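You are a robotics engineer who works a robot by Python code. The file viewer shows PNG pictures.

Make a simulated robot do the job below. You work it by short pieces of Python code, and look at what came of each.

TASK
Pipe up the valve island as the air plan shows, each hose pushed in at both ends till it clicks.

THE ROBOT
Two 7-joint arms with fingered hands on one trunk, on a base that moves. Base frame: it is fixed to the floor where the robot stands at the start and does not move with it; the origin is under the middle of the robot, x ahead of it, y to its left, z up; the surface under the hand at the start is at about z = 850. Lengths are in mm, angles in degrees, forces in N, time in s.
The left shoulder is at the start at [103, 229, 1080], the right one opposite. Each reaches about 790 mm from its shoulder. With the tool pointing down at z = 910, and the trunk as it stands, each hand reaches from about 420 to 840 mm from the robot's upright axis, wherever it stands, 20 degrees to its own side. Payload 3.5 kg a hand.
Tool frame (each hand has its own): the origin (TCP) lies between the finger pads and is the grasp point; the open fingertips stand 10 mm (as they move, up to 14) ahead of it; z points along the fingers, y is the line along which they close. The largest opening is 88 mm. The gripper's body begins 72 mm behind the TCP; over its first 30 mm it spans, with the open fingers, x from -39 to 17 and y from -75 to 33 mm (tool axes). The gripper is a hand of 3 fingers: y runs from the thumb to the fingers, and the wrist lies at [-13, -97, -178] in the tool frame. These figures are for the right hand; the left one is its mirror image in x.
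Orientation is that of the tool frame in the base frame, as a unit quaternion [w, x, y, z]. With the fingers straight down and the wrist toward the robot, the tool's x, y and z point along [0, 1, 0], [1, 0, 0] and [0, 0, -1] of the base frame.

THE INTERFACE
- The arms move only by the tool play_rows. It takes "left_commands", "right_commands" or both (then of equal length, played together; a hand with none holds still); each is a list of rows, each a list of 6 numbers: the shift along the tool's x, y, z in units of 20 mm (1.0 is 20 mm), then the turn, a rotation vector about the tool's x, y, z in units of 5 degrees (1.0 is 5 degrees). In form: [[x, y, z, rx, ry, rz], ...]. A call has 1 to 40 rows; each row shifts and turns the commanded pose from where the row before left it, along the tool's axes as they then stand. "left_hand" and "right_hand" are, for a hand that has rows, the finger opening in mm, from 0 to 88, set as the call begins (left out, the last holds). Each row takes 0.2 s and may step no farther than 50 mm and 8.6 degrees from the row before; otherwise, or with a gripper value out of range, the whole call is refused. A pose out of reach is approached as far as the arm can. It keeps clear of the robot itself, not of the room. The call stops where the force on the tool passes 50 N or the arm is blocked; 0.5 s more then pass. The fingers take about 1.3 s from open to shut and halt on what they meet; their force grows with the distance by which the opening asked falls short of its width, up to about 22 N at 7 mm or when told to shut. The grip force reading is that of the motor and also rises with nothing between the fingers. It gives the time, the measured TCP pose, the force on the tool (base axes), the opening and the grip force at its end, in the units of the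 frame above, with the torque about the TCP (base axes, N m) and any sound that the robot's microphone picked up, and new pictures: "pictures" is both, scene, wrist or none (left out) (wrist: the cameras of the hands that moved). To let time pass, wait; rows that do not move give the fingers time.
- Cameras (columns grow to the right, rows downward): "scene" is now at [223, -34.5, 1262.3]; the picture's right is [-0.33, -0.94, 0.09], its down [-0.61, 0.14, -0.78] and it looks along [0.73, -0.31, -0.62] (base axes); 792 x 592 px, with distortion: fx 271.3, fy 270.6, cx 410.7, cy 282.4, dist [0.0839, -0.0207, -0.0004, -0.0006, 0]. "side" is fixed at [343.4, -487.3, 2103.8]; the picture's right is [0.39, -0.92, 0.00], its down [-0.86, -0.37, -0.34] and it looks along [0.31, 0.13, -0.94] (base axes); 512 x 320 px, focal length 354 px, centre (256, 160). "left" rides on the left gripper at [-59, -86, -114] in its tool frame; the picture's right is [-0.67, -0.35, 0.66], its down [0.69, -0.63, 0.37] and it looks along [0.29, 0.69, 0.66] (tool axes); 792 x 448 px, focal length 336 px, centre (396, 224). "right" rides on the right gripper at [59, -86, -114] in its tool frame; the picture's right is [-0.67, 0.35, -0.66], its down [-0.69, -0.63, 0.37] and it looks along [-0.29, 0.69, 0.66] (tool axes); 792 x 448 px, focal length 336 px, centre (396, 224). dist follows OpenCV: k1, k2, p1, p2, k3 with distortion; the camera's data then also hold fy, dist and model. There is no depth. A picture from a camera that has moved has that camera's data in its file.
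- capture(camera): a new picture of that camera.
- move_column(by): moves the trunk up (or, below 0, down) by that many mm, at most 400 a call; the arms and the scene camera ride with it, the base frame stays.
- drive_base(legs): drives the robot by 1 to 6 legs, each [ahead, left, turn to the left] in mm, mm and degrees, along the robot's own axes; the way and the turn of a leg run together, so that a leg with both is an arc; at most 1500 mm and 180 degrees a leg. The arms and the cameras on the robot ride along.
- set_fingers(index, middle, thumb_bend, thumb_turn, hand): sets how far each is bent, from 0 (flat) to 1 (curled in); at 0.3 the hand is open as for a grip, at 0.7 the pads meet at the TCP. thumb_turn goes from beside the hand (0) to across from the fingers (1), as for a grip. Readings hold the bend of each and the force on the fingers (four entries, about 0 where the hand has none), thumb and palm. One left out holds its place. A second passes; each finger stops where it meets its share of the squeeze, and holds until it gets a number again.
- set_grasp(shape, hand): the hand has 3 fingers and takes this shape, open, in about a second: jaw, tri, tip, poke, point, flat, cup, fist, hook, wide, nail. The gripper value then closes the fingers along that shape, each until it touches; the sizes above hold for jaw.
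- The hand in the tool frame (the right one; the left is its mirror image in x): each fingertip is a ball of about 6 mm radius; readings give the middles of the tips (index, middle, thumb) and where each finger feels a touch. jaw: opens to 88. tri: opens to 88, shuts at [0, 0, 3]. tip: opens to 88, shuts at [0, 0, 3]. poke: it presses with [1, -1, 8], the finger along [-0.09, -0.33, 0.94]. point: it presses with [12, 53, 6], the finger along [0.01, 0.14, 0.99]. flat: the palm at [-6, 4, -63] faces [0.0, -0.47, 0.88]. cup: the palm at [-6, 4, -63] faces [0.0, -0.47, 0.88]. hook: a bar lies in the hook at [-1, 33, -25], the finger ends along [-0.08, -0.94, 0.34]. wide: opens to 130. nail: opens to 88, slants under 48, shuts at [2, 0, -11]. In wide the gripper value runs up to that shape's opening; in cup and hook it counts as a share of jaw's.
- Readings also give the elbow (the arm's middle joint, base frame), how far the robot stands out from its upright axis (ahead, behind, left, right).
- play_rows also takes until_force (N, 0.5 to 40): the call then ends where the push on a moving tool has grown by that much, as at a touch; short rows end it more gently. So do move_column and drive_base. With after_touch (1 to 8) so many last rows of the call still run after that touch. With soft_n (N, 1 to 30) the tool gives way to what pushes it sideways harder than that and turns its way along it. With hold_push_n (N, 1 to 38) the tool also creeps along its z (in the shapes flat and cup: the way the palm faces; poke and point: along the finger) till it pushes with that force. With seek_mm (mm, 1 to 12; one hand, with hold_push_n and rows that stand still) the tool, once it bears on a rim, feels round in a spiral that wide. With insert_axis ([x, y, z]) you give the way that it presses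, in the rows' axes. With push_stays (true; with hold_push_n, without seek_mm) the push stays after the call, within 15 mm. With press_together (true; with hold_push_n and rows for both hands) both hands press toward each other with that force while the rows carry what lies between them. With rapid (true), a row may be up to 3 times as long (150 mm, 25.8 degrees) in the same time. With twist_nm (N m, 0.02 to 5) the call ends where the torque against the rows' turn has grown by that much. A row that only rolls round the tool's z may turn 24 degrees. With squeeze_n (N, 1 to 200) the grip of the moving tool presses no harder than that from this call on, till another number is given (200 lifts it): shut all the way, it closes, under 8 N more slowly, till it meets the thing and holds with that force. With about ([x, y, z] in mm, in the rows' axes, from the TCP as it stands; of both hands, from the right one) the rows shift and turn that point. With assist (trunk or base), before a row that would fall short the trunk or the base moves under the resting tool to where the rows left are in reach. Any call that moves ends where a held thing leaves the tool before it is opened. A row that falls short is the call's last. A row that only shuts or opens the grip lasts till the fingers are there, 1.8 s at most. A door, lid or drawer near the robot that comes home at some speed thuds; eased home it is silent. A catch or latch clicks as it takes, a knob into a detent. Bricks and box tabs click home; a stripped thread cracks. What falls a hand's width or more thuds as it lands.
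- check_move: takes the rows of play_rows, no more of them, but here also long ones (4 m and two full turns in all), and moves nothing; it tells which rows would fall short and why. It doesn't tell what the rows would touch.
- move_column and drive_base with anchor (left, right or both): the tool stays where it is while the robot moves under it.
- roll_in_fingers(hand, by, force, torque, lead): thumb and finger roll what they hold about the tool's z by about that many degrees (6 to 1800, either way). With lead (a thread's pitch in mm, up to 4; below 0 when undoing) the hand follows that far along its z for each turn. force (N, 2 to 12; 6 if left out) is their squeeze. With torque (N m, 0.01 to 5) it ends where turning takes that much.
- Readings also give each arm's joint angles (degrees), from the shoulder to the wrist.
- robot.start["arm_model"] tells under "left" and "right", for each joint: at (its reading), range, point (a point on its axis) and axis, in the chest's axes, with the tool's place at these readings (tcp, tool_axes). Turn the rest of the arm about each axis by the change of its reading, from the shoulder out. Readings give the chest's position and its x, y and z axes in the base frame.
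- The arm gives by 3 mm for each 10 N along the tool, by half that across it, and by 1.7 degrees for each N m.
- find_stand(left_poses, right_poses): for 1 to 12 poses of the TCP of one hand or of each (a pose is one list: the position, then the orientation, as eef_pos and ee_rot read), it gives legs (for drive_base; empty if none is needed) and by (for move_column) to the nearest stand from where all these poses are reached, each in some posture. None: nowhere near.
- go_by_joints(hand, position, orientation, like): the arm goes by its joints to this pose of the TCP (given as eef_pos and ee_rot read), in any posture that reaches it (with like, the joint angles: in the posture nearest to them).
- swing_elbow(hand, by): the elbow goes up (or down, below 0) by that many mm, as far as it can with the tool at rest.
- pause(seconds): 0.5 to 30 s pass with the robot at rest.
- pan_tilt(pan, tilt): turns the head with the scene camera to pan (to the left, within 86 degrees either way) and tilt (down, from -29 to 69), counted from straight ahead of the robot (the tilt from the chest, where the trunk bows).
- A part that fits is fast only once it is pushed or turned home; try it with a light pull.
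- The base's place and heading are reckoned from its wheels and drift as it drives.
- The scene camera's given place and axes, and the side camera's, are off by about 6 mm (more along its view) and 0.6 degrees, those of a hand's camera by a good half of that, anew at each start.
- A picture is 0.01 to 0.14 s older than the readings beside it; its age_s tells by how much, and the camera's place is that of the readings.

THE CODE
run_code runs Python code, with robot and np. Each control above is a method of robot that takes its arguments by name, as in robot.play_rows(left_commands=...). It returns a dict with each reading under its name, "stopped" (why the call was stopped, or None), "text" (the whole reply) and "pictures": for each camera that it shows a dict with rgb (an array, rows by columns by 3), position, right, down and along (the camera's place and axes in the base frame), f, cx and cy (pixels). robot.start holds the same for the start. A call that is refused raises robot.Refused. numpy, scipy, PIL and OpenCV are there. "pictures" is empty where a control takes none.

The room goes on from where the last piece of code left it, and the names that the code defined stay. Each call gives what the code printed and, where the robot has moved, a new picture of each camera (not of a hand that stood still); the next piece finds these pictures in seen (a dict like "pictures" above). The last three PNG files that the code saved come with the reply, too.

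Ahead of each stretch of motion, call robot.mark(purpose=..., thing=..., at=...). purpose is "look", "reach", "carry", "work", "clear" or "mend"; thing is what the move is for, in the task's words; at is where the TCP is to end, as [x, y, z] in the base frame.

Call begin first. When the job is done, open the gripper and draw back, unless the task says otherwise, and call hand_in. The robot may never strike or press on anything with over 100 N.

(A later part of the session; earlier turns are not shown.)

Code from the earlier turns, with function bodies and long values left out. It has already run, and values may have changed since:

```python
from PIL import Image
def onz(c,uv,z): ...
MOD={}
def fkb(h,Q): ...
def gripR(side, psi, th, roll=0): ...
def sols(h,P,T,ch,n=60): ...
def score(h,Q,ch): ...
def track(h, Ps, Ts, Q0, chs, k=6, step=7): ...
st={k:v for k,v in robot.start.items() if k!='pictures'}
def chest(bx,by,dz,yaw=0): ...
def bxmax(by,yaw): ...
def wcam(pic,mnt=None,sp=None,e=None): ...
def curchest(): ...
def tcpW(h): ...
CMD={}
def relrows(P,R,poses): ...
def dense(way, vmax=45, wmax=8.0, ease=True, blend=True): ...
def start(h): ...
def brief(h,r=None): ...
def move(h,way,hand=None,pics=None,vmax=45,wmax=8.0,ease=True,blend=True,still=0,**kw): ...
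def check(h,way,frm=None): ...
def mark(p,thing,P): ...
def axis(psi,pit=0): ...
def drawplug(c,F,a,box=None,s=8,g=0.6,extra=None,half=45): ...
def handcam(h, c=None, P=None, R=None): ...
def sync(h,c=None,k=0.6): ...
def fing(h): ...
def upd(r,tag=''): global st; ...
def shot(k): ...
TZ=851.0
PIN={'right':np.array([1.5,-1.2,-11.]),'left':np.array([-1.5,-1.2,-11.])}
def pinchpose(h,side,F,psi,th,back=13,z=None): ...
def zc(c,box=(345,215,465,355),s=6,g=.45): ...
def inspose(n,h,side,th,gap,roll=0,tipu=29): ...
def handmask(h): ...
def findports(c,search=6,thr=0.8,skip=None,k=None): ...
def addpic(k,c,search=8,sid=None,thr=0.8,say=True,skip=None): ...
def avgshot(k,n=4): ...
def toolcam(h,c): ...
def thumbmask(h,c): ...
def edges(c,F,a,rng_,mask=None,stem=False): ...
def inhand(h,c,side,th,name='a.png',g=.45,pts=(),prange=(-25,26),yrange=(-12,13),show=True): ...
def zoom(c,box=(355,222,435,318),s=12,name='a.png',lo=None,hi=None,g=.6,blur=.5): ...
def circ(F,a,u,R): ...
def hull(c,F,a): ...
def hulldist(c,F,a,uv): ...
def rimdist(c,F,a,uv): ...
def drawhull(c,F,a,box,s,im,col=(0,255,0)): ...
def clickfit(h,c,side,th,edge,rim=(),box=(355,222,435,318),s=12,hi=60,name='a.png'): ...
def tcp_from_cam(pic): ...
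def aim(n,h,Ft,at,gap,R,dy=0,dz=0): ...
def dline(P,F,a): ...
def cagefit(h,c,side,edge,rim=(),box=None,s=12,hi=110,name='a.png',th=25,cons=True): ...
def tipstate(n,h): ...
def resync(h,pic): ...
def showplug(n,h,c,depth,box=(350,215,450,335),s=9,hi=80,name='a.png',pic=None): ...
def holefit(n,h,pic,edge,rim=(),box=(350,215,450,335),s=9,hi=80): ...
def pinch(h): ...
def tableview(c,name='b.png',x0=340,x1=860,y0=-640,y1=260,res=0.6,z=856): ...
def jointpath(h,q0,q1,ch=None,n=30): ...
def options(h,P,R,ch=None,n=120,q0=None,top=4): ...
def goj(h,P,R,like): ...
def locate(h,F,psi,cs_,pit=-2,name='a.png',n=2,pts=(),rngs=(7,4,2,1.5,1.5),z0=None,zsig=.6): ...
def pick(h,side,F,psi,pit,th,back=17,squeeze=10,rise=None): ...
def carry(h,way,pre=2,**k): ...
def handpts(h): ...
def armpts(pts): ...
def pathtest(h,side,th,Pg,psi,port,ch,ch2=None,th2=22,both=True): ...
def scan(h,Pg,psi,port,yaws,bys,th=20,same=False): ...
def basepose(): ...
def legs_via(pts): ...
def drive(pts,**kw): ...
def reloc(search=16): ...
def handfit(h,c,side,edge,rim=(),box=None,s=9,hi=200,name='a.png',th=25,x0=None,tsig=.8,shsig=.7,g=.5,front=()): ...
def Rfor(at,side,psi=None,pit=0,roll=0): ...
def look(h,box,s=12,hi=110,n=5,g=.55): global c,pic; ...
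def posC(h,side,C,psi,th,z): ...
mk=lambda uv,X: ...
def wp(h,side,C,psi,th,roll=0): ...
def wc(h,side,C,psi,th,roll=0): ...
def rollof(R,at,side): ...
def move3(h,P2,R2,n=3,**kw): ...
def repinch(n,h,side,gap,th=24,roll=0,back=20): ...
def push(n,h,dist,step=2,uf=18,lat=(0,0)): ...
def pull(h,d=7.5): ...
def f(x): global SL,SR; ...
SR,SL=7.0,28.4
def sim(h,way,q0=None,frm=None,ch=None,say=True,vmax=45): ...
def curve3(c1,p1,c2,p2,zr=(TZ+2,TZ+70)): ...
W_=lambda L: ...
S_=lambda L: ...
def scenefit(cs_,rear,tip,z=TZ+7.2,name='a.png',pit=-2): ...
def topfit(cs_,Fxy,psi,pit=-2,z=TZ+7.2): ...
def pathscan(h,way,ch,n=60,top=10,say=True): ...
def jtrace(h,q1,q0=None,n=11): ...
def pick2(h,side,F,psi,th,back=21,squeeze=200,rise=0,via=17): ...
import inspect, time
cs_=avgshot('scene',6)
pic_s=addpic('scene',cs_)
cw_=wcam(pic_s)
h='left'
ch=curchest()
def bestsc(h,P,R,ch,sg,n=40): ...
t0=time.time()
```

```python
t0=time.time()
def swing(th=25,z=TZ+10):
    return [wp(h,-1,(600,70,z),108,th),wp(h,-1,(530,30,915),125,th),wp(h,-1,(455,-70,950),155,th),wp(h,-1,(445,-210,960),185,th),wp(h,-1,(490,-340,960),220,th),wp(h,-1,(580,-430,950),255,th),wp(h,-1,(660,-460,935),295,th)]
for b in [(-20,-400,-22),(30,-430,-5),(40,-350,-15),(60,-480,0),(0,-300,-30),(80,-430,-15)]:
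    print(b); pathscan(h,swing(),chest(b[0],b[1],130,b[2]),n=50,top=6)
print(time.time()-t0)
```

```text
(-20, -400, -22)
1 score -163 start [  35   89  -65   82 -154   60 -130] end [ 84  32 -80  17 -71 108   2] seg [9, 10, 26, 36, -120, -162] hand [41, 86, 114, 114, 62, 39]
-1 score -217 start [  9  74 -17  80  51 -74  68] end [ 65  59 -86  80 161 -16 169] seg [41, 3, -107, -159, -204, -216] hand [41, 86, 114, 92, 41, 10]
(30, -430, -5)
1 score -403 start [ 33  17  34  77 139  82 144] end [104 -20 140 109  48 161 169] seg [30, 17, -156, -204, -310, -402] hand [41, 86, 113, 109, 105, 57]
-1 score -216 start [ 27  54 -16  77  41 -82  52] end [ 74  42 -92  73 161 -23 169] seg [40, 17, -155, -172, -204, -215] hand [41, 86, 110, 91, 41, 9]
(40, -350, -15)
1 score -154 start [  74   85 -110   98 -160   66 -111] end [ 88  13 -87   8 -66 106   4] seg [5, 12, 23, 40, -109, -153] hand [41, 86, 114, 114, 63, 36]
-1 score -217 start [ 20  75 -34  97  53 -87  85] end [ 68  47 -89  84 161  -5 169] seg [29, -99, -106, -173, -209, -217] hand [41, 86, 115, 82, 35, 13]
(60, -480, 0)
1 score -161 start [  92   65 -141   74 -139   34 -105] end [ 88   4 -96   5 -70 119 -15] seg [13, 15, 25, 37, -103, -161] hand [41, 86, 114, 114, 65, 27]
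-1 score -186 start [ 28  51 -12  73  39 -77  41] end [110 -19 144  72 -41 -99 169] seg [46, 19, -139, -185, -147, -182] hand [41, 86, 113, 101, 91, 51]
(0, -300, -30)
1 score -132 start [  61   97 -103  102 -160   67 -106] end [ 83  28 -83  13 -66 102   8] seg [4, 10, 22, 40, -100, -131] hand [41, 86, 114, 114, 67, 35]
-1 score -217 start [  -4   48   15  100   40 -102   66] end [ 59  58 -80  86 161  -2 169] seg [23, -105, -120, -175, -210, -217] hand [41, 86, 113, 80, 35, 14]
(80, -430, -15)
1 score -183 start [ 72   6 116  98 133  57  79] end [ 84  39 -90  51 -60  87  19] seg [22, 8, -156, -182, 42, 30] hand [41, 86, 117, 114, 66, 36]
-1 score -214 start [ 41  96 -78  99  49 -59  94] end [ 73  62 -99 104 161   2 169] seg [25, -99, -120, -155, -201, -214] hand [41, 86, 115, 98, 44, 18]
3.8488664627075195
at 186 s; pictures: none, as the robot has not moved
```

```python
t0=time.time()
def swing(th=25,z=TZ+10,th0=25):
    return [wp(h,-1,(560,75,z),110,th0),wp(h,-1,(515,20,915),127,th),wp(h,-1,(465,-70,950),155,th),wp(h,-1,(455,-210,965),185,th),wp(h,-1,(495,-330,965),220,th),wp(h,-1,(580,-410,960),255,th),wp(h,-1,(660,-450,945),295,th,15),wp(h,-1,(740,-495,915),335,30,10),wp(h,-1,(785,-516,903),365,30,0),wp(h,-1,(806,-516,903),365,30,0)]
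def pscan(h,way,ch,sg,n=60,top=5):
    Q,pts=sols(h,*way[0],ch,n)
    if len(Q)==0: return -999,None,None
    s0=score(h,Q,ch); poses=[];mk=[]
    for a_,b_ in zip(way[:-1],way[1:]): poses+=dense([a_,b_],60,13,False); mk.append(len(poses)-1)
    idx=[]
    for i in np.argsort(-s0):
        if Q[i,5]*sg>0 and all(np.abs(Q[i]-Q[j]).max()>20 for j in idx): idx.append(i)
    idx=idx[:top]
    if not idx: return -999,None,None
    QQ,S=track(h,[p for p,_ in poses],[r_ for _,r_ in poses],Q[idx],ch); v=np.minimum(S.min(1),s0[idx]); i=(v+.01*np.clip(S,-20,20).mean(1)).argmax()
    return v[i],Q[idx[i]],[int(S[i,(mk[j-1]+1 if j else 0):mk[j]+1].min()) for j in range(len(mk))]
for yaw in (-35,-20,-5,10):
    for by in (-380,-460,-540,-620):
        bx=min(bxmax(by,yaw),140)
        v,q,seg=pscan(h,swing(),chest(bx,by,130,yaw),1,n=80,top=8)
        print(int(bx),by,yaw,int(v),None if q is None else q.round().astype(int),seg)
print(time.time()-t0)
```

```text
126 -380 -35 -153 [-33  18  47 124 161  91 166] [3, -153, -149, -99, 30, 42, 44, 19, 24]
125 -460 -35 -355 [  16  117 -102  111  161   45  -48] [-105, -138, -113, -143, -197, -206, -351, -349, -355]
123 -540 -35 -159 [ -59   50   38   93 -161   49 -160] [-121, -159, -155, 10, 25, 36, 38, 36, 41]
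122 -620 -35 -163 [ -61   63   28   71 -135   27 -161] [-101, -142, -163, -101, 27, 40, 41, 45, 53]
136 -380 -20 -205 [  0   3  51 123 142  97 132] [6, -110, -205, -99, 36, 55, 55, 27, 34]
134 -460 -20 -164 [ 11   7  70 112 149  92 116] [13, -103, -134, -164, 35, 48, 50, 30, 36]
133 -540 -20 -522 [  5  20  71  97 161  86 119] [17, 6, 0, -131, -195, -270, -376, -522, -445]
131 -620 -20 -197 [ -41  100  -20   75 -159   17  -97] [3, -119, -112, 13, -107, -105, -153, -184, -197]
140 -380 -5 -171 [  8   7  29 116 135  99 137] [14, -21, -171, 33, 45, 45, 28, 14, -108]
140 -460 -5 -483 [ 19   4  52 107 142  90 120] [20, 10, -167, -262, -258, -320, -413, -466, -483]
140 -540 -5 3 [   3   92  -33   93 -160   51 -134] [3, 3, 7, 23, 45, 59, 52, 47, 38]
140 -620 -5 7 [  72   94 -127   75 -156   19  -99] [10, 9, 9, 24, 44, 56, 55, 52, 43]
140 -380 10 -203 [ 24  -7  26 105 127  89 131] [18, -10, -203, -199, 3, 5, -135, -183, -189]
140 -460 10 -173 [  99   65 -143   96 -160   48  -93] [6, 12, 25, 40, 28, 28, -1, -115, -173]
140 -540 10 -108 [  43   76  -60   84 -161   58 -149] [3, 4, 24, 37, 38, 37, 22, 10, -108]
139 -620 10 -6 [  85   70 -136   64 -134   18 -116] [17, 16, 21, 35, 38, 39, 27, 21, -6]
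7.245803356170654
at 186 s; pictures: none, as the robot has not moved
```

```python
t0=time.time()
for b in [(135,-580,0),(135,-610,2),(135,-640,0),(110,-600,0),(110,-640,3),(135,-680,3),(90,-600,3)]:
    ch=chest(b[0],b[1],130,b[2]); v,q,seg=pscan(h,swing(),ch,1,n=100,top=8)
    print(b,int(v),None if q is None else q.round().astype(int),seg)
    for nm,w in [('A',wp(h,-1,(737,-80,TZ+10),82,20)),('pink',wp(h,-1,(765,-93,TZ+10),43,20)),('white',wp(h,-1,(528,-127,TZ+10),165,25))]:
        o=[]
        for sg in (1,-1):
            s,q=bestsc(h,*w,ch,sg,60); o.append((sg,int(s),None if q is None else q.round().astype(int).tolist()))
        print('    ',nm,o)
print(time.time()-t0)
```

```text
(135, -580, 0) 8 [  76   89 -123   82 -155   31 -109] [8, 8, 18, 29, 43, 54, 44, 39, 29]
     A [(1, 22, [83, 64, -124, 62, -113, 13, -146]), (-1, 42, [73, 67, -102, 63, 74, -23, 31])]
     pink [(1, 7, [64, 28, 81, 28, 149, 80, 49]), (-1, 7, [66, 28, 89, 28, 6, -79, -88])]
     white [(1, 23, [89, 69, -124, 99, -137, 96, -87]), (-1, 18, [29, -4, 34, 99, -17, -121, 66])]
(135, -610, 2) 11 [  74   85 -121   73 -146   25 -116] [12, 11, 17, 32, 42, 51, 42, 37, 26]
     A [(1, 20, [60, 13, 75, 53, 144, 67, 90]), (-1, 33, [68, 64, -92, 53, 88, -25, 9])]
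     pink [(1, -99, None), (-1, -99, None)]
     white [(1, 22, [89, 69, -125, 95, -136, 92, -90]), (-1, 28, [27, 6, 26, 94, -1, -129, 76])]
(135, -640, 0) 12 [  66   87 -114   66 -135   19 -126] [15, 12, 16, 31, 41, 50, 46, 42, 32]
     A [(1, 27, [66, 19, 92, 48, 136, 63, 81]), (-1, 27, [67, 66, -96, 48, 107, -21, -9])]
     pink [(1, -99, None), (-1, -99, None)]
     white [(1, 15, [72, 78, -103, 94, -149, 101, -102]), (-1, 32, [23, 14, 25, 93, 9, -132, 80])]
(110, -600, 0) 12 [  78   83 -127   71 -143   24 -113] [14, 13, 19, 36, 39, 45, 34, 28, 12]
     A [(1, 27, [77, 18, 116, 47, 120, 51, 78]), (-1, 27, [67, 15, 90, 47, -14, -60, -60])]
     pink [(1, -99, None), (-1, -99, None)]
     white [(1, 15, [75, 72, -102, 92, -149, 106, -102]), (-1, 31, [28, 8, 25, 91, 2, -132, 80])]
(110, -640, 3) 0 [  65   79 -106   57 -121   23 -146] [21, 17, 20, 35, 37, 39, 28, 22, 0]
     A [(1, -1, [65, 30, 69, 18, 149, 49, 104]), (-1, -1, [68, 48, -93, 18, 134, -31, -36])]
     pink [(1, -99, None), (-1, -99, None)]
     white [(1, 23, [87, 66, -123, 84, -133, 89, -97]), (-1, 35, [31, 13, 24, 84, 4, -127, 79])]
(135, -680, 3) 5 [  63   79 -111   48  -93   14 -167] [22, 16, 17, 33, 37, 46, 40, 36, 25]
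     A [(1, -8, [66, 37, 90, 11, 134, 46, 97]), (-1, -8, [66, 48, -95, 11, 151, -35, -50])]
     pink [(1, -99, None), (-1, -99, None)]
     white [(1, 13, [27, 58, -23, 85, 151, 135, -156]), (-1, 40, [72, 76, -101, 86, 91, -97, 132])]
(90, -600, 3) -115 [  37   74  -50   63 -147   47 -163] [8, 7, 17, 36, 30, 29, 11, -8, -115]
     A [(1, 2, [71, 24, 97, 23, 122, 45, 102]), (-1, 2, [71, 46, -95, 23, 122, -29, -22])]
     pink [(1, -99, None), (-1, -99, None)]
     white [(1, 19, [79, 64, -105, 83, -145, 104, -104]), (-1, 32, [34, 9, 21, 82, 2, -130, 84])]
5.689253091812134
at 186 s; pictures: none, as the robot has not moved
```

```python
h='left'
P,R=start(h); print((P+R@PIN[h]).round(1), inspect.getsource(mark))
way=[wp(h,-1,(590,84,872),104,28,-2),wp(h,-1,(568,76,TZ+9.5),109,25,-3)]
sim(h,way)
mark('carry','purple hose',way[-1][0])
r=move(h,way,vmax=16); fing(h)
mark('clear','purple hose',way[-1][0]+[0,0,75])
P,R=start(h)
r=upd(robot.play_rows(left_commands=[[0]*6]*2+relrows(P,R,[(P+[0,0,z],R) for z in (6,22,48,70,80)]),left_hand=26)); CMD[h]=(P+[0,0,80],R); brief(h,r)
```

```text
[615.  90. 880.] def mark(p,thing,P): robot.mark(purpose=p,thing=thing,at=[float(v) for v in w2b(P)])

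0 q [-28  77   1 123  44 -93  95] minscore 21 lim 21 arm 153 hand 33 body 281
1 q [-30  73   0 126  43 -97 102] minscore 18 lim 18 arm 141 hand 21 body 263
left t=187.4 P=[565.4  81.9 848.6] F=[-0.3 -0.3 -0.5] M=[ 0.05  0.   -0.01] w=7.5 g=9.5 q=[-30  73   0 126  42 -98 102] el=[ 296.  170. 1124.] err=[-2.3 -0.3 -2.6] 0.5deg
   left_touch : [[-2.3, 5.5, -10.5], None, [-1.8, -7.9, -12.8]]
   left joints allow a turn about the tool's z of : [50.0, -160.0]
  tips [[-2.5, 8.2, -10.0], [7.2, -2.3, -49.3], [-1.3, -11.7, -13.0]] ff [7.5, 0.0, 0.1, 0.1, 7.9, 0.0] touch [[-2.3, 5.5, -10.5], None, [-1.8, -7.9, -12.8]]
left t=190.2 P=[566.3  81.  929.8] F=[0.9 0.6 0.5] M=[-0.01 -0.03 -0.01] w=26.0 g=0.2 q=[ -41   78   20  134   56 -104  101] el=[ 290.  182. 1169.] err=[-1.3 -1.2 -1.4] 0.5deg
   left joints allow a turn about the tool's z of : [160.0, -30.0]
at 190 s; pictures: scene, left, side
```

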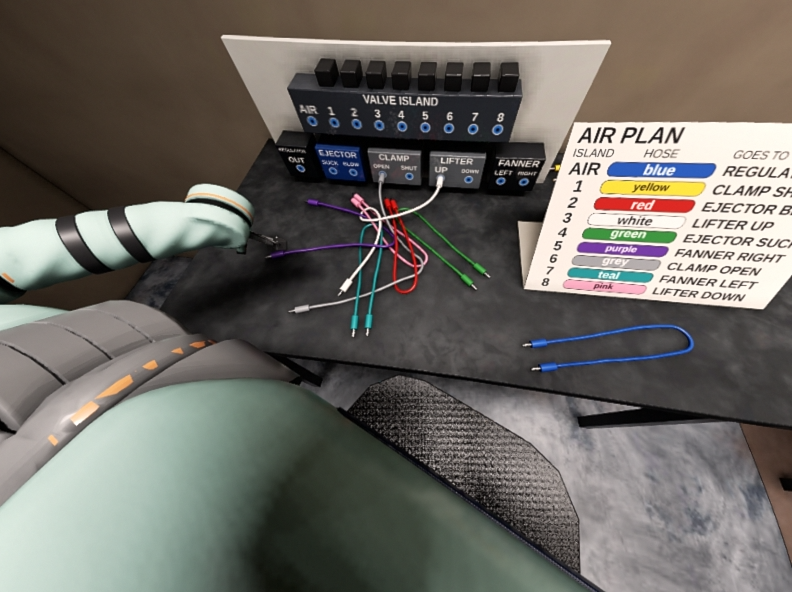

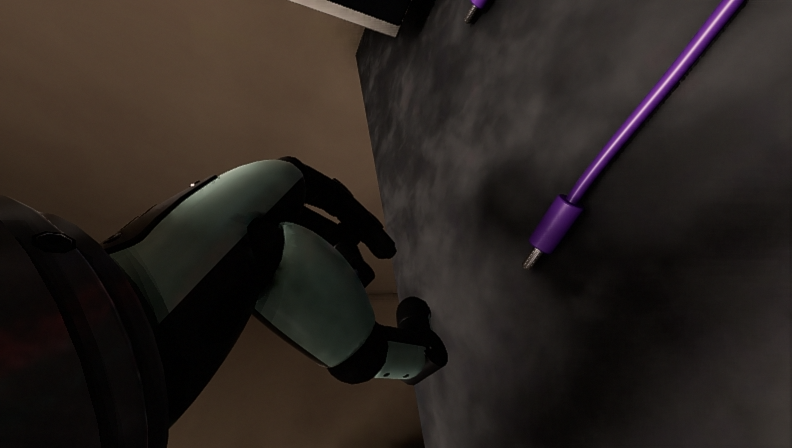

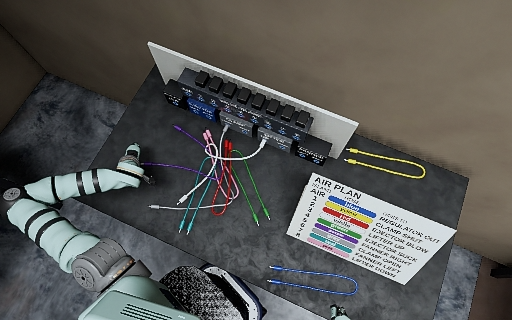

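```python
cs_=wcam(addpic('scene',avgshot('scene',3)))
FB,psB,pitB=locate(h,np.array([560,96,TZ+7.]),110,cs_); print(FB,psB,pitB)
print([(by,yaw,round(bxmax(by,yaw))) for by,yaw in [(-327,-22.5),(-400,-16),(-470,-10),(-540,-5),(-615,1)]])
```

```text
scene 16 ports; offset [ 0.   0.2 -0.2] spread [0.  0.4 0.4] ncc 0.91 
plug [559.6 103.6 858. ] psi 109.2 pit -3.0 cam shifts [ 0.   0.  -0.1 -0.4]
[559.64 103.56 858.05] 109.23088343737386 -2.978412584983702
[(-327, -22.5, 135), (-400, -16, 139), (-470, -10, 142), (-540, -5, 146), (-615, 1, 150)]
at 190 s; pictures: a.png
```

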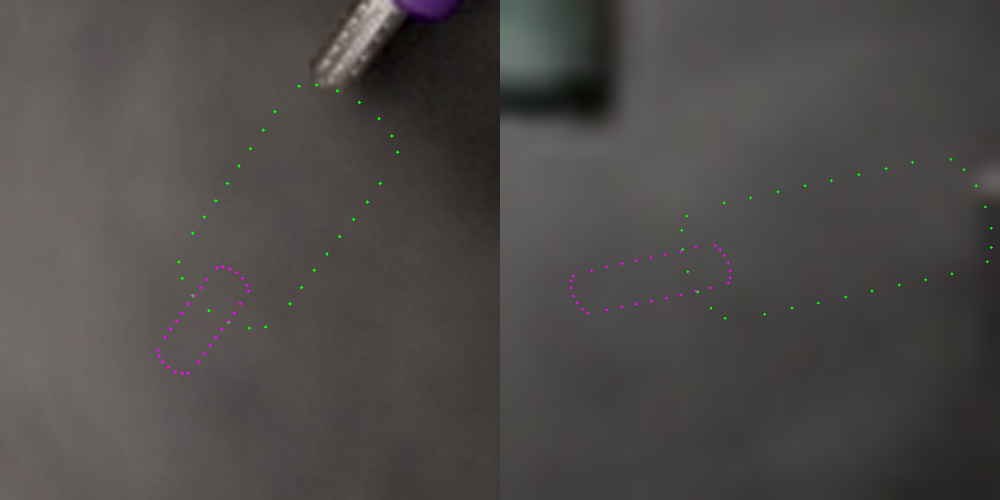

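```python
cw=locate.cw
def guess(c,uvF,uvR,z=TZ+7):
    F=onz(c,uvF,z); Rr=onz(c,uvR,z); d=F-Rr; print('guess',F.round(1),'len',np.linalg.norm(d).round(1),'psi',np.degrees(np.arctan2(d[1],d[0])).round(1)); return F,np.degrees(np.arctan2(d[1],d[0]))
F0,ps0=guess(cw,(540,247),(572,201))
FB,psB,pitB=locate(h,F0,ps0,cs_)
tableview(cs_,'b.png',380,860,-560,200,0.55)
```

```text
guess [580.5  63.6 858. ] len 29.1 psi 111.3
plug [580.6  64.3 857.4] psi 120.2 pit 12.4 cam shifts [ 0.1  0.  -0.2  0.1]
at 190 s; pictures: a.png, b.png
```

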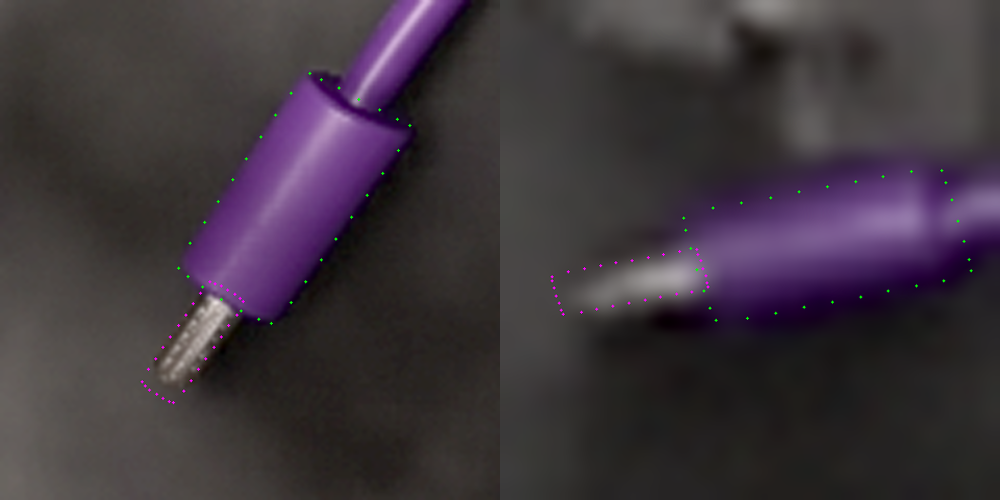

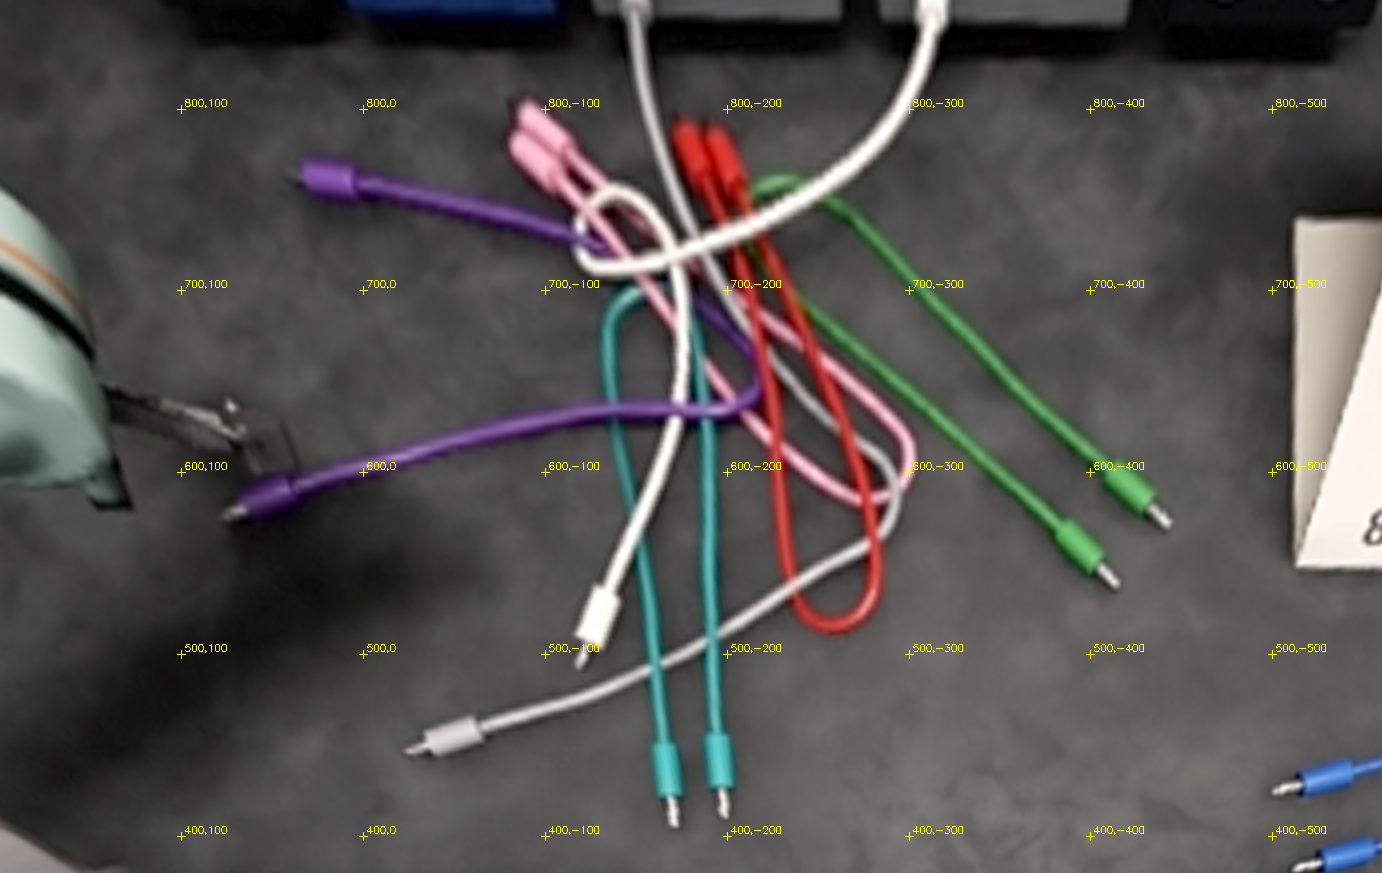

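```python
FB=np.array([580.5,63.8,858.]); psB=111.
def swing(th=25,z=TZ+10,th0=25):
    C=FB-21*axis(psB); C[2]=z
    return [wp(h,-1,C,psB,th0),wp(h,-1,(530,10,915),127,th),wp(h,-1,(470,-80,950),155,th),wp(h,-1,(455,-220,965),185,th),wp(h,-1,(495,-340,965),220,th),wp(h,-1,(580,-420,960),255,th),wp(h,-1,(660,-455,945),295,th,15),wp(h,-1,(740,-495,915),335,30,10),wp(h,-1,(785,-516,903),365,30,0),wp(h,-1,(806,-516,903),365,30,0)]
for b in [(135,-615,1),(135,-640,1)]:
    ch=chest(b[0],b[1],130,b[2]); v,q,seg=pscan(h,swing(),ch,1,n=100,top=8); print(b,v,q.round(),seg)
    Pg,Rg=swing()[0]
    O=options(h,Pg+[0,0,70],Rg,ch,n=200,top=5)
```

```text
(135, -615, 1) 12.400983828811746 [  81.   81. -130.   74. -145.   27. -110.] [13, 12, 17, 31, 42, 52, 44, 39, 29]
0 [ 63  15  89  81 126  75  89] score 38 elbow [ 445. -319. 1049.] {'arm': 90, 'hand': 93, 'tcp': 72, 'body': 222, 'dev': 479, 'zmin': 922, 'maxj': 178}
1 [ 82  19 115  81 120  58  74] score 32 elbow [ 481. -325. 1136.] {'arm': 122, 'hand': 93, 'tcp': 72, 'body': 242, 'dev': 544, 'zmin': 922, 'maxj': 162}
2 [ 50  17  73  81 133  83 100] score 31 elbow [ 406. -295. 1005.] {'arm': 78, 'hand': 93, 'tcp': 72, 'body': 200, 'dev': 433, 'zmin': 922, 'maxj': 186}
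3 [  85   92 -119   81 -136   37 -135] score 28 elbow [ 295. -100. 1258.] {'arm': 140, 'hand': 42, 'tcp': 28, 'body': 266, 'dev': 280, 'zmin': 878, 'maxj': 236}
4 [  57   94  -82   81 -139   46 -147] score 25 elbow [ 272.  -88. 1227.] {'arm': 160, 'hand': 65, 'tcp': 42, 'body': 266, 'dev': 256, 'zmin': 892, 'maxj': 248}
5 [ 25  86 -34  80  63 -59  47] score 60 elbow [ 246.  -81. 1167.] {'arm': 179, 'hand': 48, 'tcp': 26, 'body': 266, 'dev': 52, 'zmin': 875, 'maxj': 65}
6 [ 23  39  31  80  35 -89   9] score 60 elbow [ 288. -181.  987.] {'arm': 101, 'hand': 93, 'tcp': 72, 'body': 243, 'dev': 73, 'zmin': 922, 'maxj': 92}
7 [ 17  52  16  80  46 -84  22] score 60 elbow [ 255. -136. 1024.] {'arm': 137, 'hand': 93, 'tcp': 72, 'body': 266, 'dev': 40, 'zmin': 922, 'maxj': 79}
8 [ 17  77 -15  80  60 -67  41] score 60 elbow [ 238.  -86. 1125.] {'arm': 185, 'hand': 67, 'tcp': 44, 'body': 266, 'dev': 29, 'zmin': 894, 'maxj': 60}
9 [ 39  91 -57  81  64 -52  52] score 56 elbow [ 258.  -83. 1201.] {'arm': 170, 'hand': 29, 'tcp': 8, 'body': 266, 'dev': 79, 'zmin': 857, 'maxj': 79}
(135, -640, 1) 13.34701353660057 [  77.   81. -127.   67. -137.   22. -117.] [17, 13, 17, 32, 40, 51, 44, 40, 30]
0 [ 70  20 101  75 123  67  84] score 41 elbow [ 459. -325. 1088.] {'arm': 112, 'hand': 93, 'tcp': 72, 'body': 243, 'dev': 514, 'zmin': 922, 'maxj': 170}
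1 [ 58  20  84  75 130  76  94] score 34 elbow [ 428. -312. 1038.] {'arm': 95, 'hand': 93, 'tcp': 72, 'body': 230, 'dev': 466, 'zmin': 922, 'maxj': 180}
2 [  80   91 -114   75 -129   33 -142] score 30 elbow [ 295. -124. 1249.] {'arm': 136, 'hand': 46, 'tcp': 30, 'body': 266, 'dev': 266, 'zmin': 880, 'maxj': 243}
3 [ 83  25 118  75 118  54  74] score 29 elbow [ 477. -321. 1149.] {'arm': 137, 'hand': 93, 'tcp': 72, 'body': 254, 'dev': 560, 'zmin': 922, 'maxj': 158}
4 [ 39  27  56  75 146  85 113] score 18 elbow [ 359. -261.  991.] {'arm': 85, 'hand': 93, 'tcp': 70, 'body': 216, 'dev': 383, 'zmin': 920, 'maxj': 189}
5 [ 44  91 -64  75  68 -46  46] score 55 elbow [ 265. -110. 1204.] {'arm': 163, 'hand': 15, 'tcp': -5, 'body': 266, 'dev': 93, 'zmin': 844, 'maxj': 85}
6 [ 54  92 -79  75  68 -42  49] score 55 elbow [ 273. -113. 1219.] {'arm': 156, 'hand': 3, 'tcp': -17, 'body': 266, 'dev': 111, 'zmin': 833, 'maxj': 99}
7 [ 34  89 -49  75  67 -50  44] score 55 elbow [ 257. -108. 1186.] {'arm': 169, 'hand': 28, 'tcp': 7, 'body': 266, 'dev': 75, 'zmin': 857, 'maxj': 75}
8 [ 32  33  46  74  24 -86  -7] score 54 elbow [ 329. -234.  988.] {'arm': 88, 'hand': 93, 'tcp': 72, 'body': 227, 'dev': 115, 'zmin': 922, 'maxj': 109}
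9 [ 25  84 -33  74  65 -56  40] score 54 elbow [ 249. -108. 1161.] {'arm': 176, 'hand': 44, 'tcp': 22, 'body': 266, 'dev': 54, 'zmin': 872, 'maxj': 66}
at 190 s; pictures: none, as the robot has not moved
```

```python
ch=chest(135,-630,130,1)
def jt(q0,q1,ch,n=11):
    Q=np.array(q0)+np.linspace(0,1,n)[:,None]*(np.array(q1)-q0); p,R,_,_=fkb(h,Q); print((ch[0]+p@ch[1].T).round().astype(int).tolist())
q0=np.array(st[h+'_joint angles']); jt(q0,[57,94,-82,81,-139,46,-147],ch)
res=[]
for dz in (90,130):
  for psi in (111,130,150):
    for th in (25,):
        Pe,Re=wp(h,-1,(FB-21*axis(psB))+[0,0,dz],psi,th)
        Q,_=sols(h,Pe,Re,ch,150); Q=Q[(Q[:,5]>0)&(Q[:,4]<0)]; s=score(h,Q,ch)
        L=[(jointpath(h,q0,q,ch),q,s_) for q,s_ in zip(Q,s) if s_>8]
        L.sort(key=lambda t:t[0]['dev'])
        if L: print(dz,psi,th,L[0][1].round(),round(L[0][2]),L[0][0])
```

```text
[[371, -81, 924], [437, -66, 930], [505, -61, 950], [569, -75, 979], [621, -108, 1006], [655, -154, 1014], [668, -192, 995], [663, -198, 954], [644, -156, 910], [616, -68, 893], [582, 42, 924]]
90 111 25 [  65.   95.  -90.   79. -133.   43. -150.] 22 {'arm': 160, 'hand': 78, 'tcp': 57, 'body': 266, 'dev': 261, 'zmin': 907, 'maxj': 252}
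90 130 25 [  42.   86.  -51.   75. -152.   73. -153.] 12 {'arm': 172, 'hand': 71, 'tcp': 53, 'body': 266, 'dev': 250, 'zmin': 902, 'maxj': 255}
90 150 25 [  55.   81.  -64.   65. -155.   88. -146.] 9 {'arm': 155, 'hand': 33, 'tcp': 27, 'body': 266, 'dev': 254, 'zmin': 877, 'maxj': 247}
130 111 25 [  58.   98.  -76.   81. -132.   50. -160.] 12 {'arm': 178, 'hand': 93, 'tcp': 75, 'body': 266, 'dev': 260, 'zmin': 924, 'maxj': 261}
130 130 25 [  41.   88.  -45.   77. -152.   79. -160.] 12 {'arm': 186, 'hand': 94, 'tcp': 75, 'body': 266, 'dev': 255, 'zmin': 924, 'maxj': 261}
130 150 25 [  57.   84.  -62.   68. -156.   93. -151.] 8 {'arm': 170, 'hand': 67, 'tcp': 62, 'body': 266, 'dev': 264, 'zmin': 912, 'maxj': 252}
at 190 s; pictures: none, as the robot has not moved
```

```python
Pg,Rg=pinchpose(h,-1,FB,psB,25,back=21,z=TZ+7)
mark('reach','purple hose',Pg)
r=drive([(128,-470,-11),(135,-630,1)]); cs_=reloc()
print(tcpW('left')[0].round(),tcpW('right')[0].round())
Pe,Re=wp(h,-1,(FB-21*axis(psB))+[0,0,100],113,25)
O=options(h,Pe,Re,n=200,top=6)
```

```text
legs [[37.8, -138.5, 11.5], [21.0, -159.1, 12.0]]
scene 15 ports; offset [-0.1 -4.2  0.1] spread [0.  0.7 0.6] ncc 0.82 
rms 0.15 panel [ 827.05   -1.04 1027.82  902.8 ] +- [0. 0. 0. 0.] pitch -49.97 stand [-1.97  4.14 -0.46] +- [1.49 1.31 0.14]
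base [ 134.2 -635.3    1. ]
[371. -87. 931.] [ 503. -903. 1140.]
0 [ 65  19  89  77 123  74  92] score 41 elbow [ 444. -319. 1071.] {'arm': 109, 'hand': 101, 'tcp': 82, 'body': 236, 'dev': 482, 'zmin': 931, 'maxj': 178}
1 [ 80  21 109  77 116  60  82] score 38 elbow [ 472. -328. 1139.] {'arm': 133, 'hand': 101, 'tcp': 82, 'body': 248, 'dev': 536, 'zmin': 931, 'maxj': 164}
2 [ 52  21  72  77 131  83 102] score 33 elbow [ 408. -295. 1029.] {'arm': 98, 'hand': 101, 'tcp': 82, 'body': 223, 'dev': 433, 'zmin': 931, 'maxj': 187}
3 [  86   92 -119   77 -128   38 -144] score 28 elbow [ 290. -121. 1267.] {'arm': 149, 'hand': 65, 'tcp': 53, 'body': 266, 'dev': 277, 'zmin': 902, 'maxj': 245}
4 [ 41  27  57  76 140  89 113] score 24 elbow [ 367. -261. 1004.] {'arm': 95, 'hand': 100, 'tcp': 77, 'body': 219, 'dev': 383, 'zmin': 927, 'maxj': 193}
5 [  63   94  -87   77 -133   46 -152] score 20 elbow [ 272. -110. 1240.] {'arm': 166, 'hand': 86, 'tcp': 66, 'body': 266, 'dev': 258, 'zmin': 915, 'maxj': 254}
6 [ 34  33  45  76  24 -91  -3] score 56 elbow [ 332. -228. 1000.] {'arm': 100, 'hand': 101, 'tcp': 82, 'body': 232, 'dev': 109, 'zmin': 931, 'maxj': 104}
7 [ 29  87 -37  76  67 -59  44] score 56 elbow [ 249. -102. 1183.] {'arm': 187, 'hand': 56, 'tcp': 35, 'body': 266, 'dev': 59, 'zmin': 884, 'maxj': 70}
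8 [ 25  44  29  76  37 -90  12] score 56 elbow [ 290. -182. 1015.] {'arm': 126, 'hand': 101, 'tcp': 82, 'body': 266, 'dev': 66, 'zmin': 931, 'maxj': 90}
9 [ 20  57  14  75  49 -84  24] score 55 elbow [ 260. -144. 1051.] {'arm': 165, 'hand': 101, 'tcp': 82, 'body': 266, 'dev': 34, 'zmin': 931, 'maxj': 78}
10 [ 20  77 -13  75  62 -70  38] score 55 elbow [ 242. -107. 1132.] {'arm': 197, 'hand': 83, 'tcp': 60, 'body': 266, 'dev': 30, 'zmin': 910, 'maxj': 64}
11 [ 50  93 -69  77  70 -50  49] score 54 elbow [ 263. -106. 1223.] {'arm': 174, 'hand': 29, 'tcp': 9, 'body': 266, 'dev': 97, 'zmin': 859, 'maxj': 90}
at 193 s; pictures: scene, right, left, side
```

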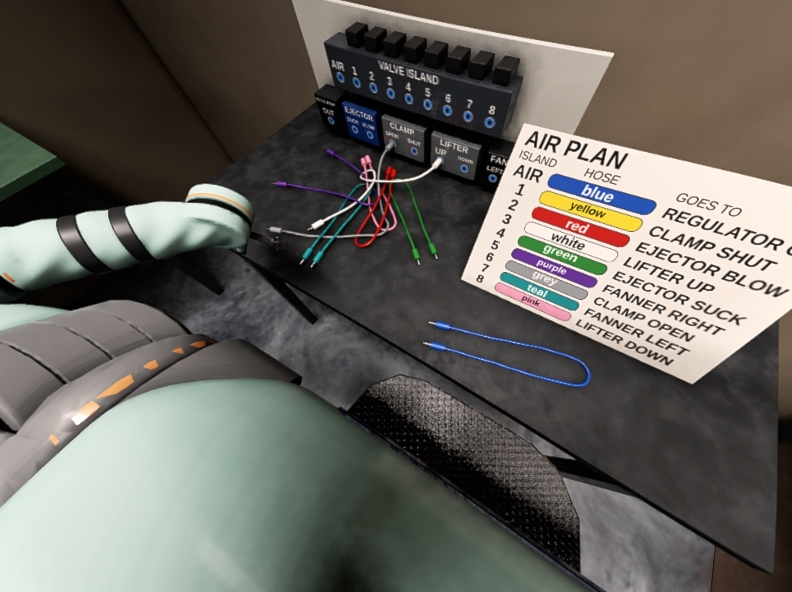

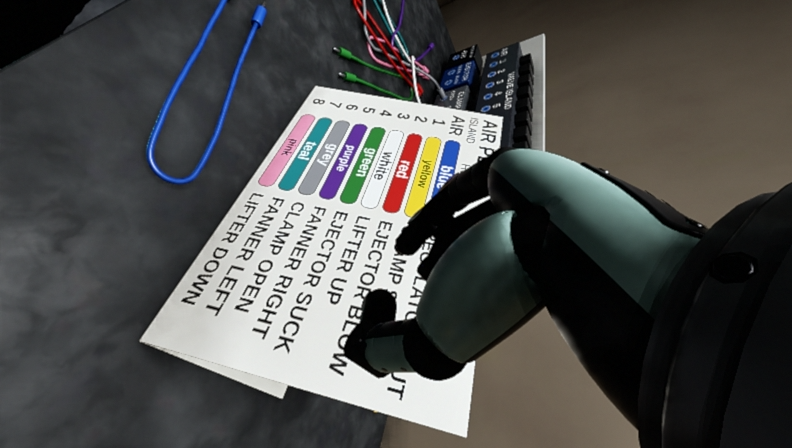

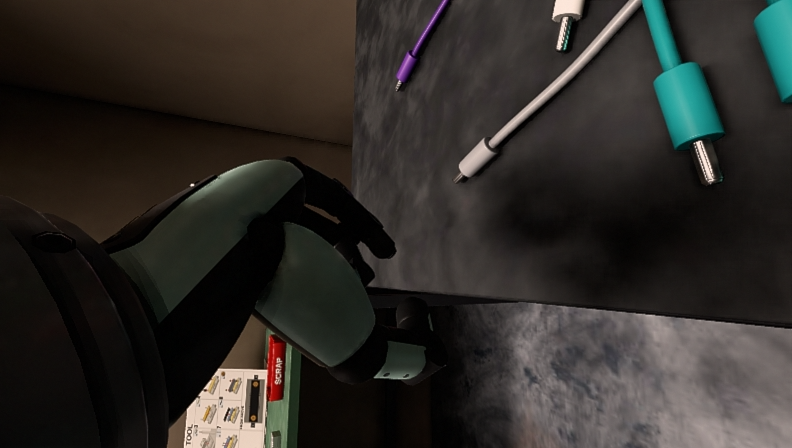

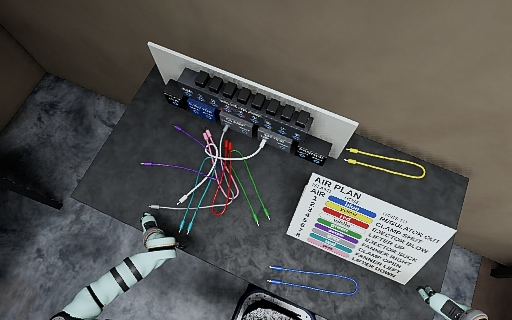

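```python
cs_prev=cs_
try:
    r=goj(h,Pe,Re,[72,93,-99,77,-131,43,-149])
except robot.Refused as e: print('refused',e)
```

```text
left t=197.3 P=[586.   50.3 948.5] F=[-0.2 -0.6  0.2] M=[-0.01  0.02 -0.03] w=26.0 g=0.2 q=[  70   95  -97   78 -132   43 -149] el=[ 274. -111. 1251.] err=[-0.8  0.1 -0.2] 0.2deg
at 197 s; pictures: scene, left, side
```

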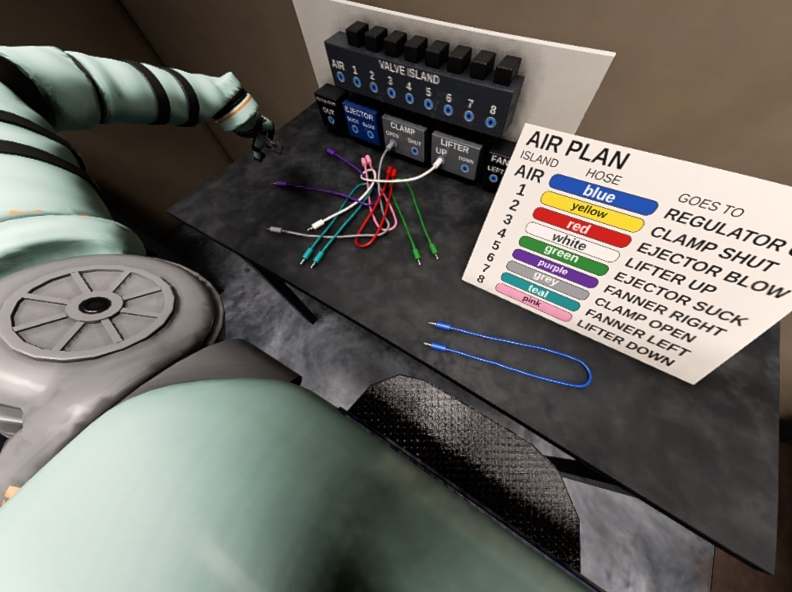

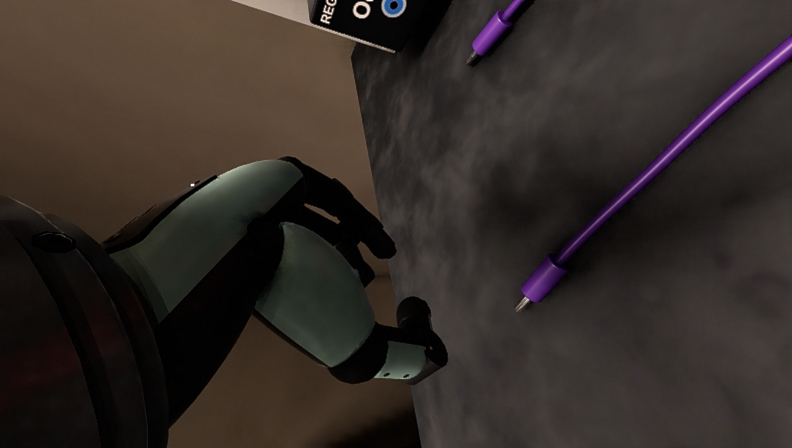

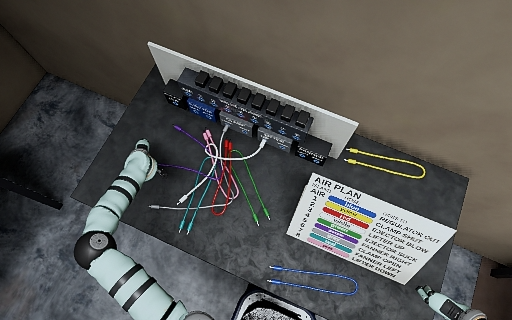

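```python
c=avgshot(h,2); cw=handcam(h,c,*sync(h,c))
F0,ps0=guess(cw,(531,294),(557,264))
FB,psB,pitB=locate(h,F0,ps0,None)
```

```text
guess [581.2  62.4 858. ] len 26.0 psi 111.6
plug [581.9  62.  857.6] psi 107.5 pit -5.7 cam shifts [0.1 0. ]
at 197 s; pictures: a.png
```

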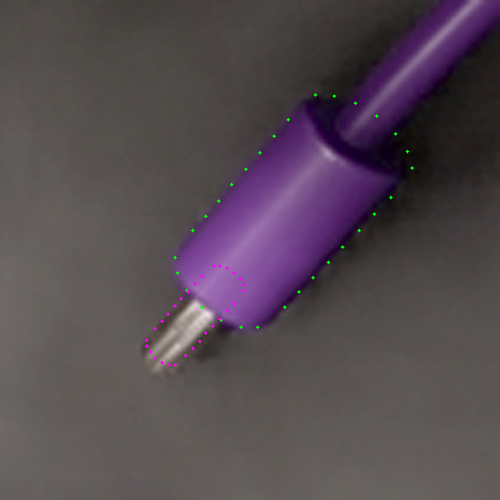

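```python
FB=np.array([581.3,63.,858.]); psB=110.
JP={'left':np.array([0,0,4.]),'right':np.array([0,0,4.])}
def wj(h,side,C,psi,th,roll=0):
    R=gripR(side,psi,th,roll); return np.array(C,float)-R@JP[h],R
C=FB-19.5*axis(psB)
print(check(h,[wj(h,-1,C+[0,0,22],psB,18),wj(h,-1,C,psB,18)]))
sim(h,[wj(h,-1,C,psB,18)]+swing(18)[1:])
r=upd(robot.set_grasp(shape='jaw',hand=h)); fing(h)
r=move(h,[wj(h,-1,C+[0,0,24],psB,18)],hand=24,vmax=18,still=1); fing(h)
```

```text
('every row is in reach', 2)
0 q [  70   85 -112   68 -123   21 -135] minscore 31 lim 31 arm 186 hand 35 body 326
1 q [  87   97 -125   92 -143   45 -115] minscore 21 lim 21 arm 209 hand 57 body 326
2 q [ 102  100 -131  115 -151   87 -102] minscore 13 lim 13 arm 242 hand 90 body 324
3 q [ 103   83 -122  122 -134  114  -75] minscore 15 lim 15 arm 265 hand 117 body 287
4 q [  94   65 -104  104 -109  122  -47] minscore 27 lim 27 arm 178 hand 112 body 285
5 q [  92   49 -101   74  -87  118  -27] minscore 42 lim 42 arm 111 hand 58 body 271
6 q [ 87  50 -91  72 -77  85  21] minscore 49 lim 49 arm 115 hand 33 body 273
7 q [ 82  43 -91  62 -61  52  52] minscore 42 lim 42 arm 100 hand 24 body 268
8 q [ 80  38 -89  58 -65  30  90] minscore 38 lim 38 arm 75 hand 22 body 260
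9 q [ 80  33 -89  47 -58  35  80] minscore 27 lim 27 arm 69 hand 15 body 249
  tips [[-3.9, 48.8, 2.6], [9.3, 44.0, 4.4], [-0.7, -48.0, 2.4]] ff [0.1, 0.1, 0.0, 0.0, 0.0, 0.1] touch None
left t=200.0 P=[588.7  42.3 885.2] F=[ 0.2  0.7 -1. ] M=[ 0.   -0.03 -0.02] w=24.6 g=0.1 q=[  62   90  -96   72 -123   29 -146] el=[ 288. -111. 1224.] err=[ 0.3 -1.2 -0.6] 0.3deg
   left joints allow a turn about the tool's z of : [0.0, -110.0]
  tips [[-5.4, 14.8, 3.0], [9.5, 19.0, 3.4], [0.0, -14.2, 1.8]] ff [0.1, 0.1, 0.1, 0.0, 0.1, 0.1] touch None
at 200 s; pictures: scene, left, side
```

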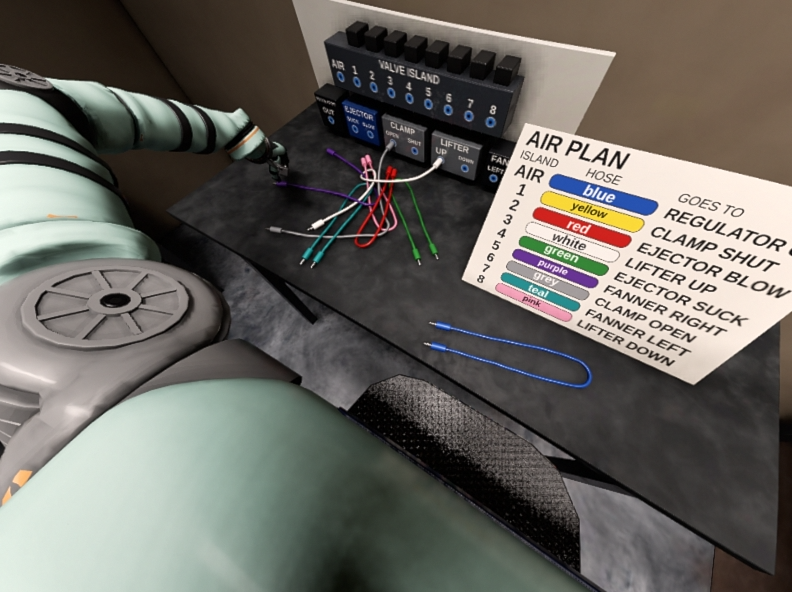

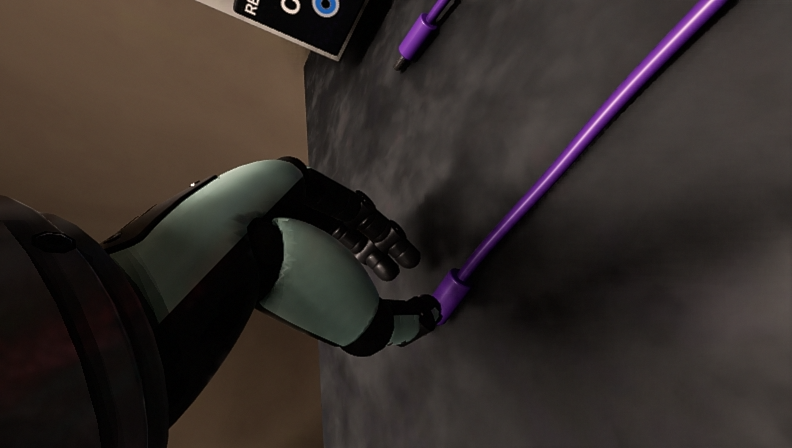

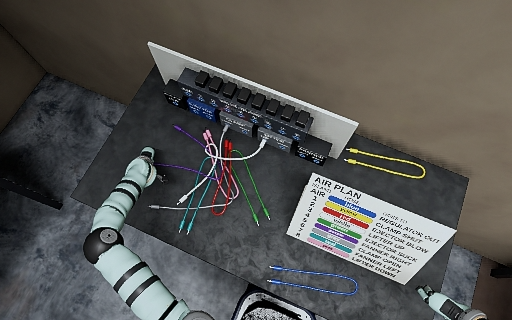

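```python
r=robot.capture(camera='left'); print({k:v for k,v in r.items() if k.startswith('left') and ('finger' in k or 'width' in k)})
c=avgshot(h,3); P,R=sync(h,c,1.0); cw=handcam(h,c,P,R)
print(R.T@(FB-P),R.T@(FB-SL*axis(psB)-P))
Image.fromarray(drawplug(cw,FB,axis(psB,0),half=45)).save('a.png')
```

```text
{}
[11.84 -0.37 32.5 ] [-15.17  -0.49  23.72]
at 200 s; pictures: a.png
```

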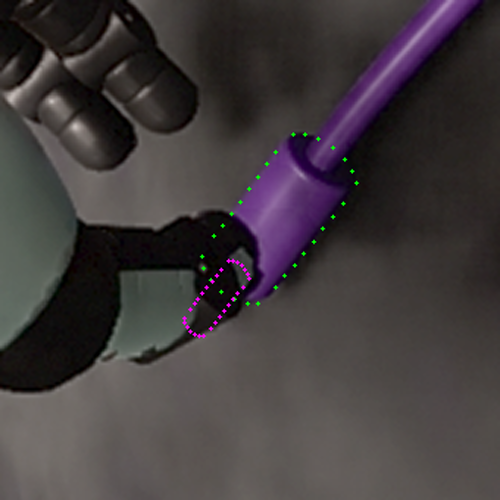

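```python
Pg,Rg=wj(h,-1,C,psB,18,-4)
r=move(h,[(Pg+[0,0,3],Rg)],hand=30,vmax=12); fing(h)
r=move(h,[(Pg-[0,0,5],Rg)],vmax=1.5,ease=False,until_force=2.2); fing(h)
P,R=sync(h,shot(h),1.0); print('tip heights',[(round((P+R@np.array(t))[2]-TZ,1)) for t in st[h+'_fingertips']])
r=upd(robot.play_rows(left_commands=[[0]*6]*4,left_hand=0,squeeze_n=200)); brief(h,r); fing(h)
```

```text
left t=200.8 P=[586.6  43.5 865.4] F=[ 0.2 -0.1 -0.3] M=[0.   0.01 0.01] w=28.5 g=0.1 q=[  56   89  -92   73 -139   24 -128] el=[ 280. -109. 1210.] err=[-1.6  0.   0.6] 0.4deg
   left joints allow a turn about the tool's z of : [0.0, -110.0]
  tips [[-5.3, 20.6, 3.4], [9.2, 20.8, 2.2], [-0.3, -21.6, 3.2]] ff [0.0, 0.0, 0.1, 0.0, 0.1, 0.0] touch None
left t=202.2 P=[588.2  43.8 861.8] F=[0.2 0.5 0.8] M=[ 0.04  0.03 -0.02] w=30.0 g=0.0 q=[  55   88  -92   72 -139   24 -128] el=[ 281. -113. 1205.] err=[0.  0.4 5. ] 0.2deg
  STOPPED: stopped in row 5 (left hand): the force on the tool changed by as much as was asked; the commanded pose now lies on the row's line, as far along as the tool got
   left joints allow a turn about the tool's z of : [0.0, -110.0]
   stopped in row 5 (left hand) : the force on the tool changed by as much as was asked; the commanded pose now lies on the row's line, as far along as the tool got
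  tips [[-5.3, 20.6, 3.4], [9.2, 20.8, 2.2], [-0.3, -21.6, 3.2]] ff [0.0, 0.1, 0.0, 0.0, 0.3, 0.0] touch None
tip heights [np.float64(7.6), np.float64(13.2), np.float64(6.4)]
left t=204.2 P=[588.4  43.7 862. ] F=[-0.4  0.1  0.7] M=[0.05 0.   0.  ] w=8.7 g=22.2 q=[  55   88  -92   72 -139   24 -128] el=[ 281. -113. 1205.] err=[-0.1 -0.  -0.1] 0.1deg
   left_mean force : [0.07, 0.0, 0.36]
   left_touch : [[-2.5, 8.8, 3.0], [7.0, 6.1, 4.9], [-1.4, -5.9, 3.3]]
   right_mean force : [0.13, 0.27, 0.14]
   left joints allow a turn about the tool's z of : [0.0, -110.0]
  tips [[-1.1, 10.2, 2.8], [9.0, 9.0, 2.2], [-1.2, -8.9, 1.4]] ff [12.5, 7.6, 0.0, 0.1, 17.6, 0.1] touch [[-2.5, 8.8, 3.0], [7.0, 6.1, 4.9], [-1.4, -5.9, 3.3]]
at 204 s; pictures: scene, left, side
```

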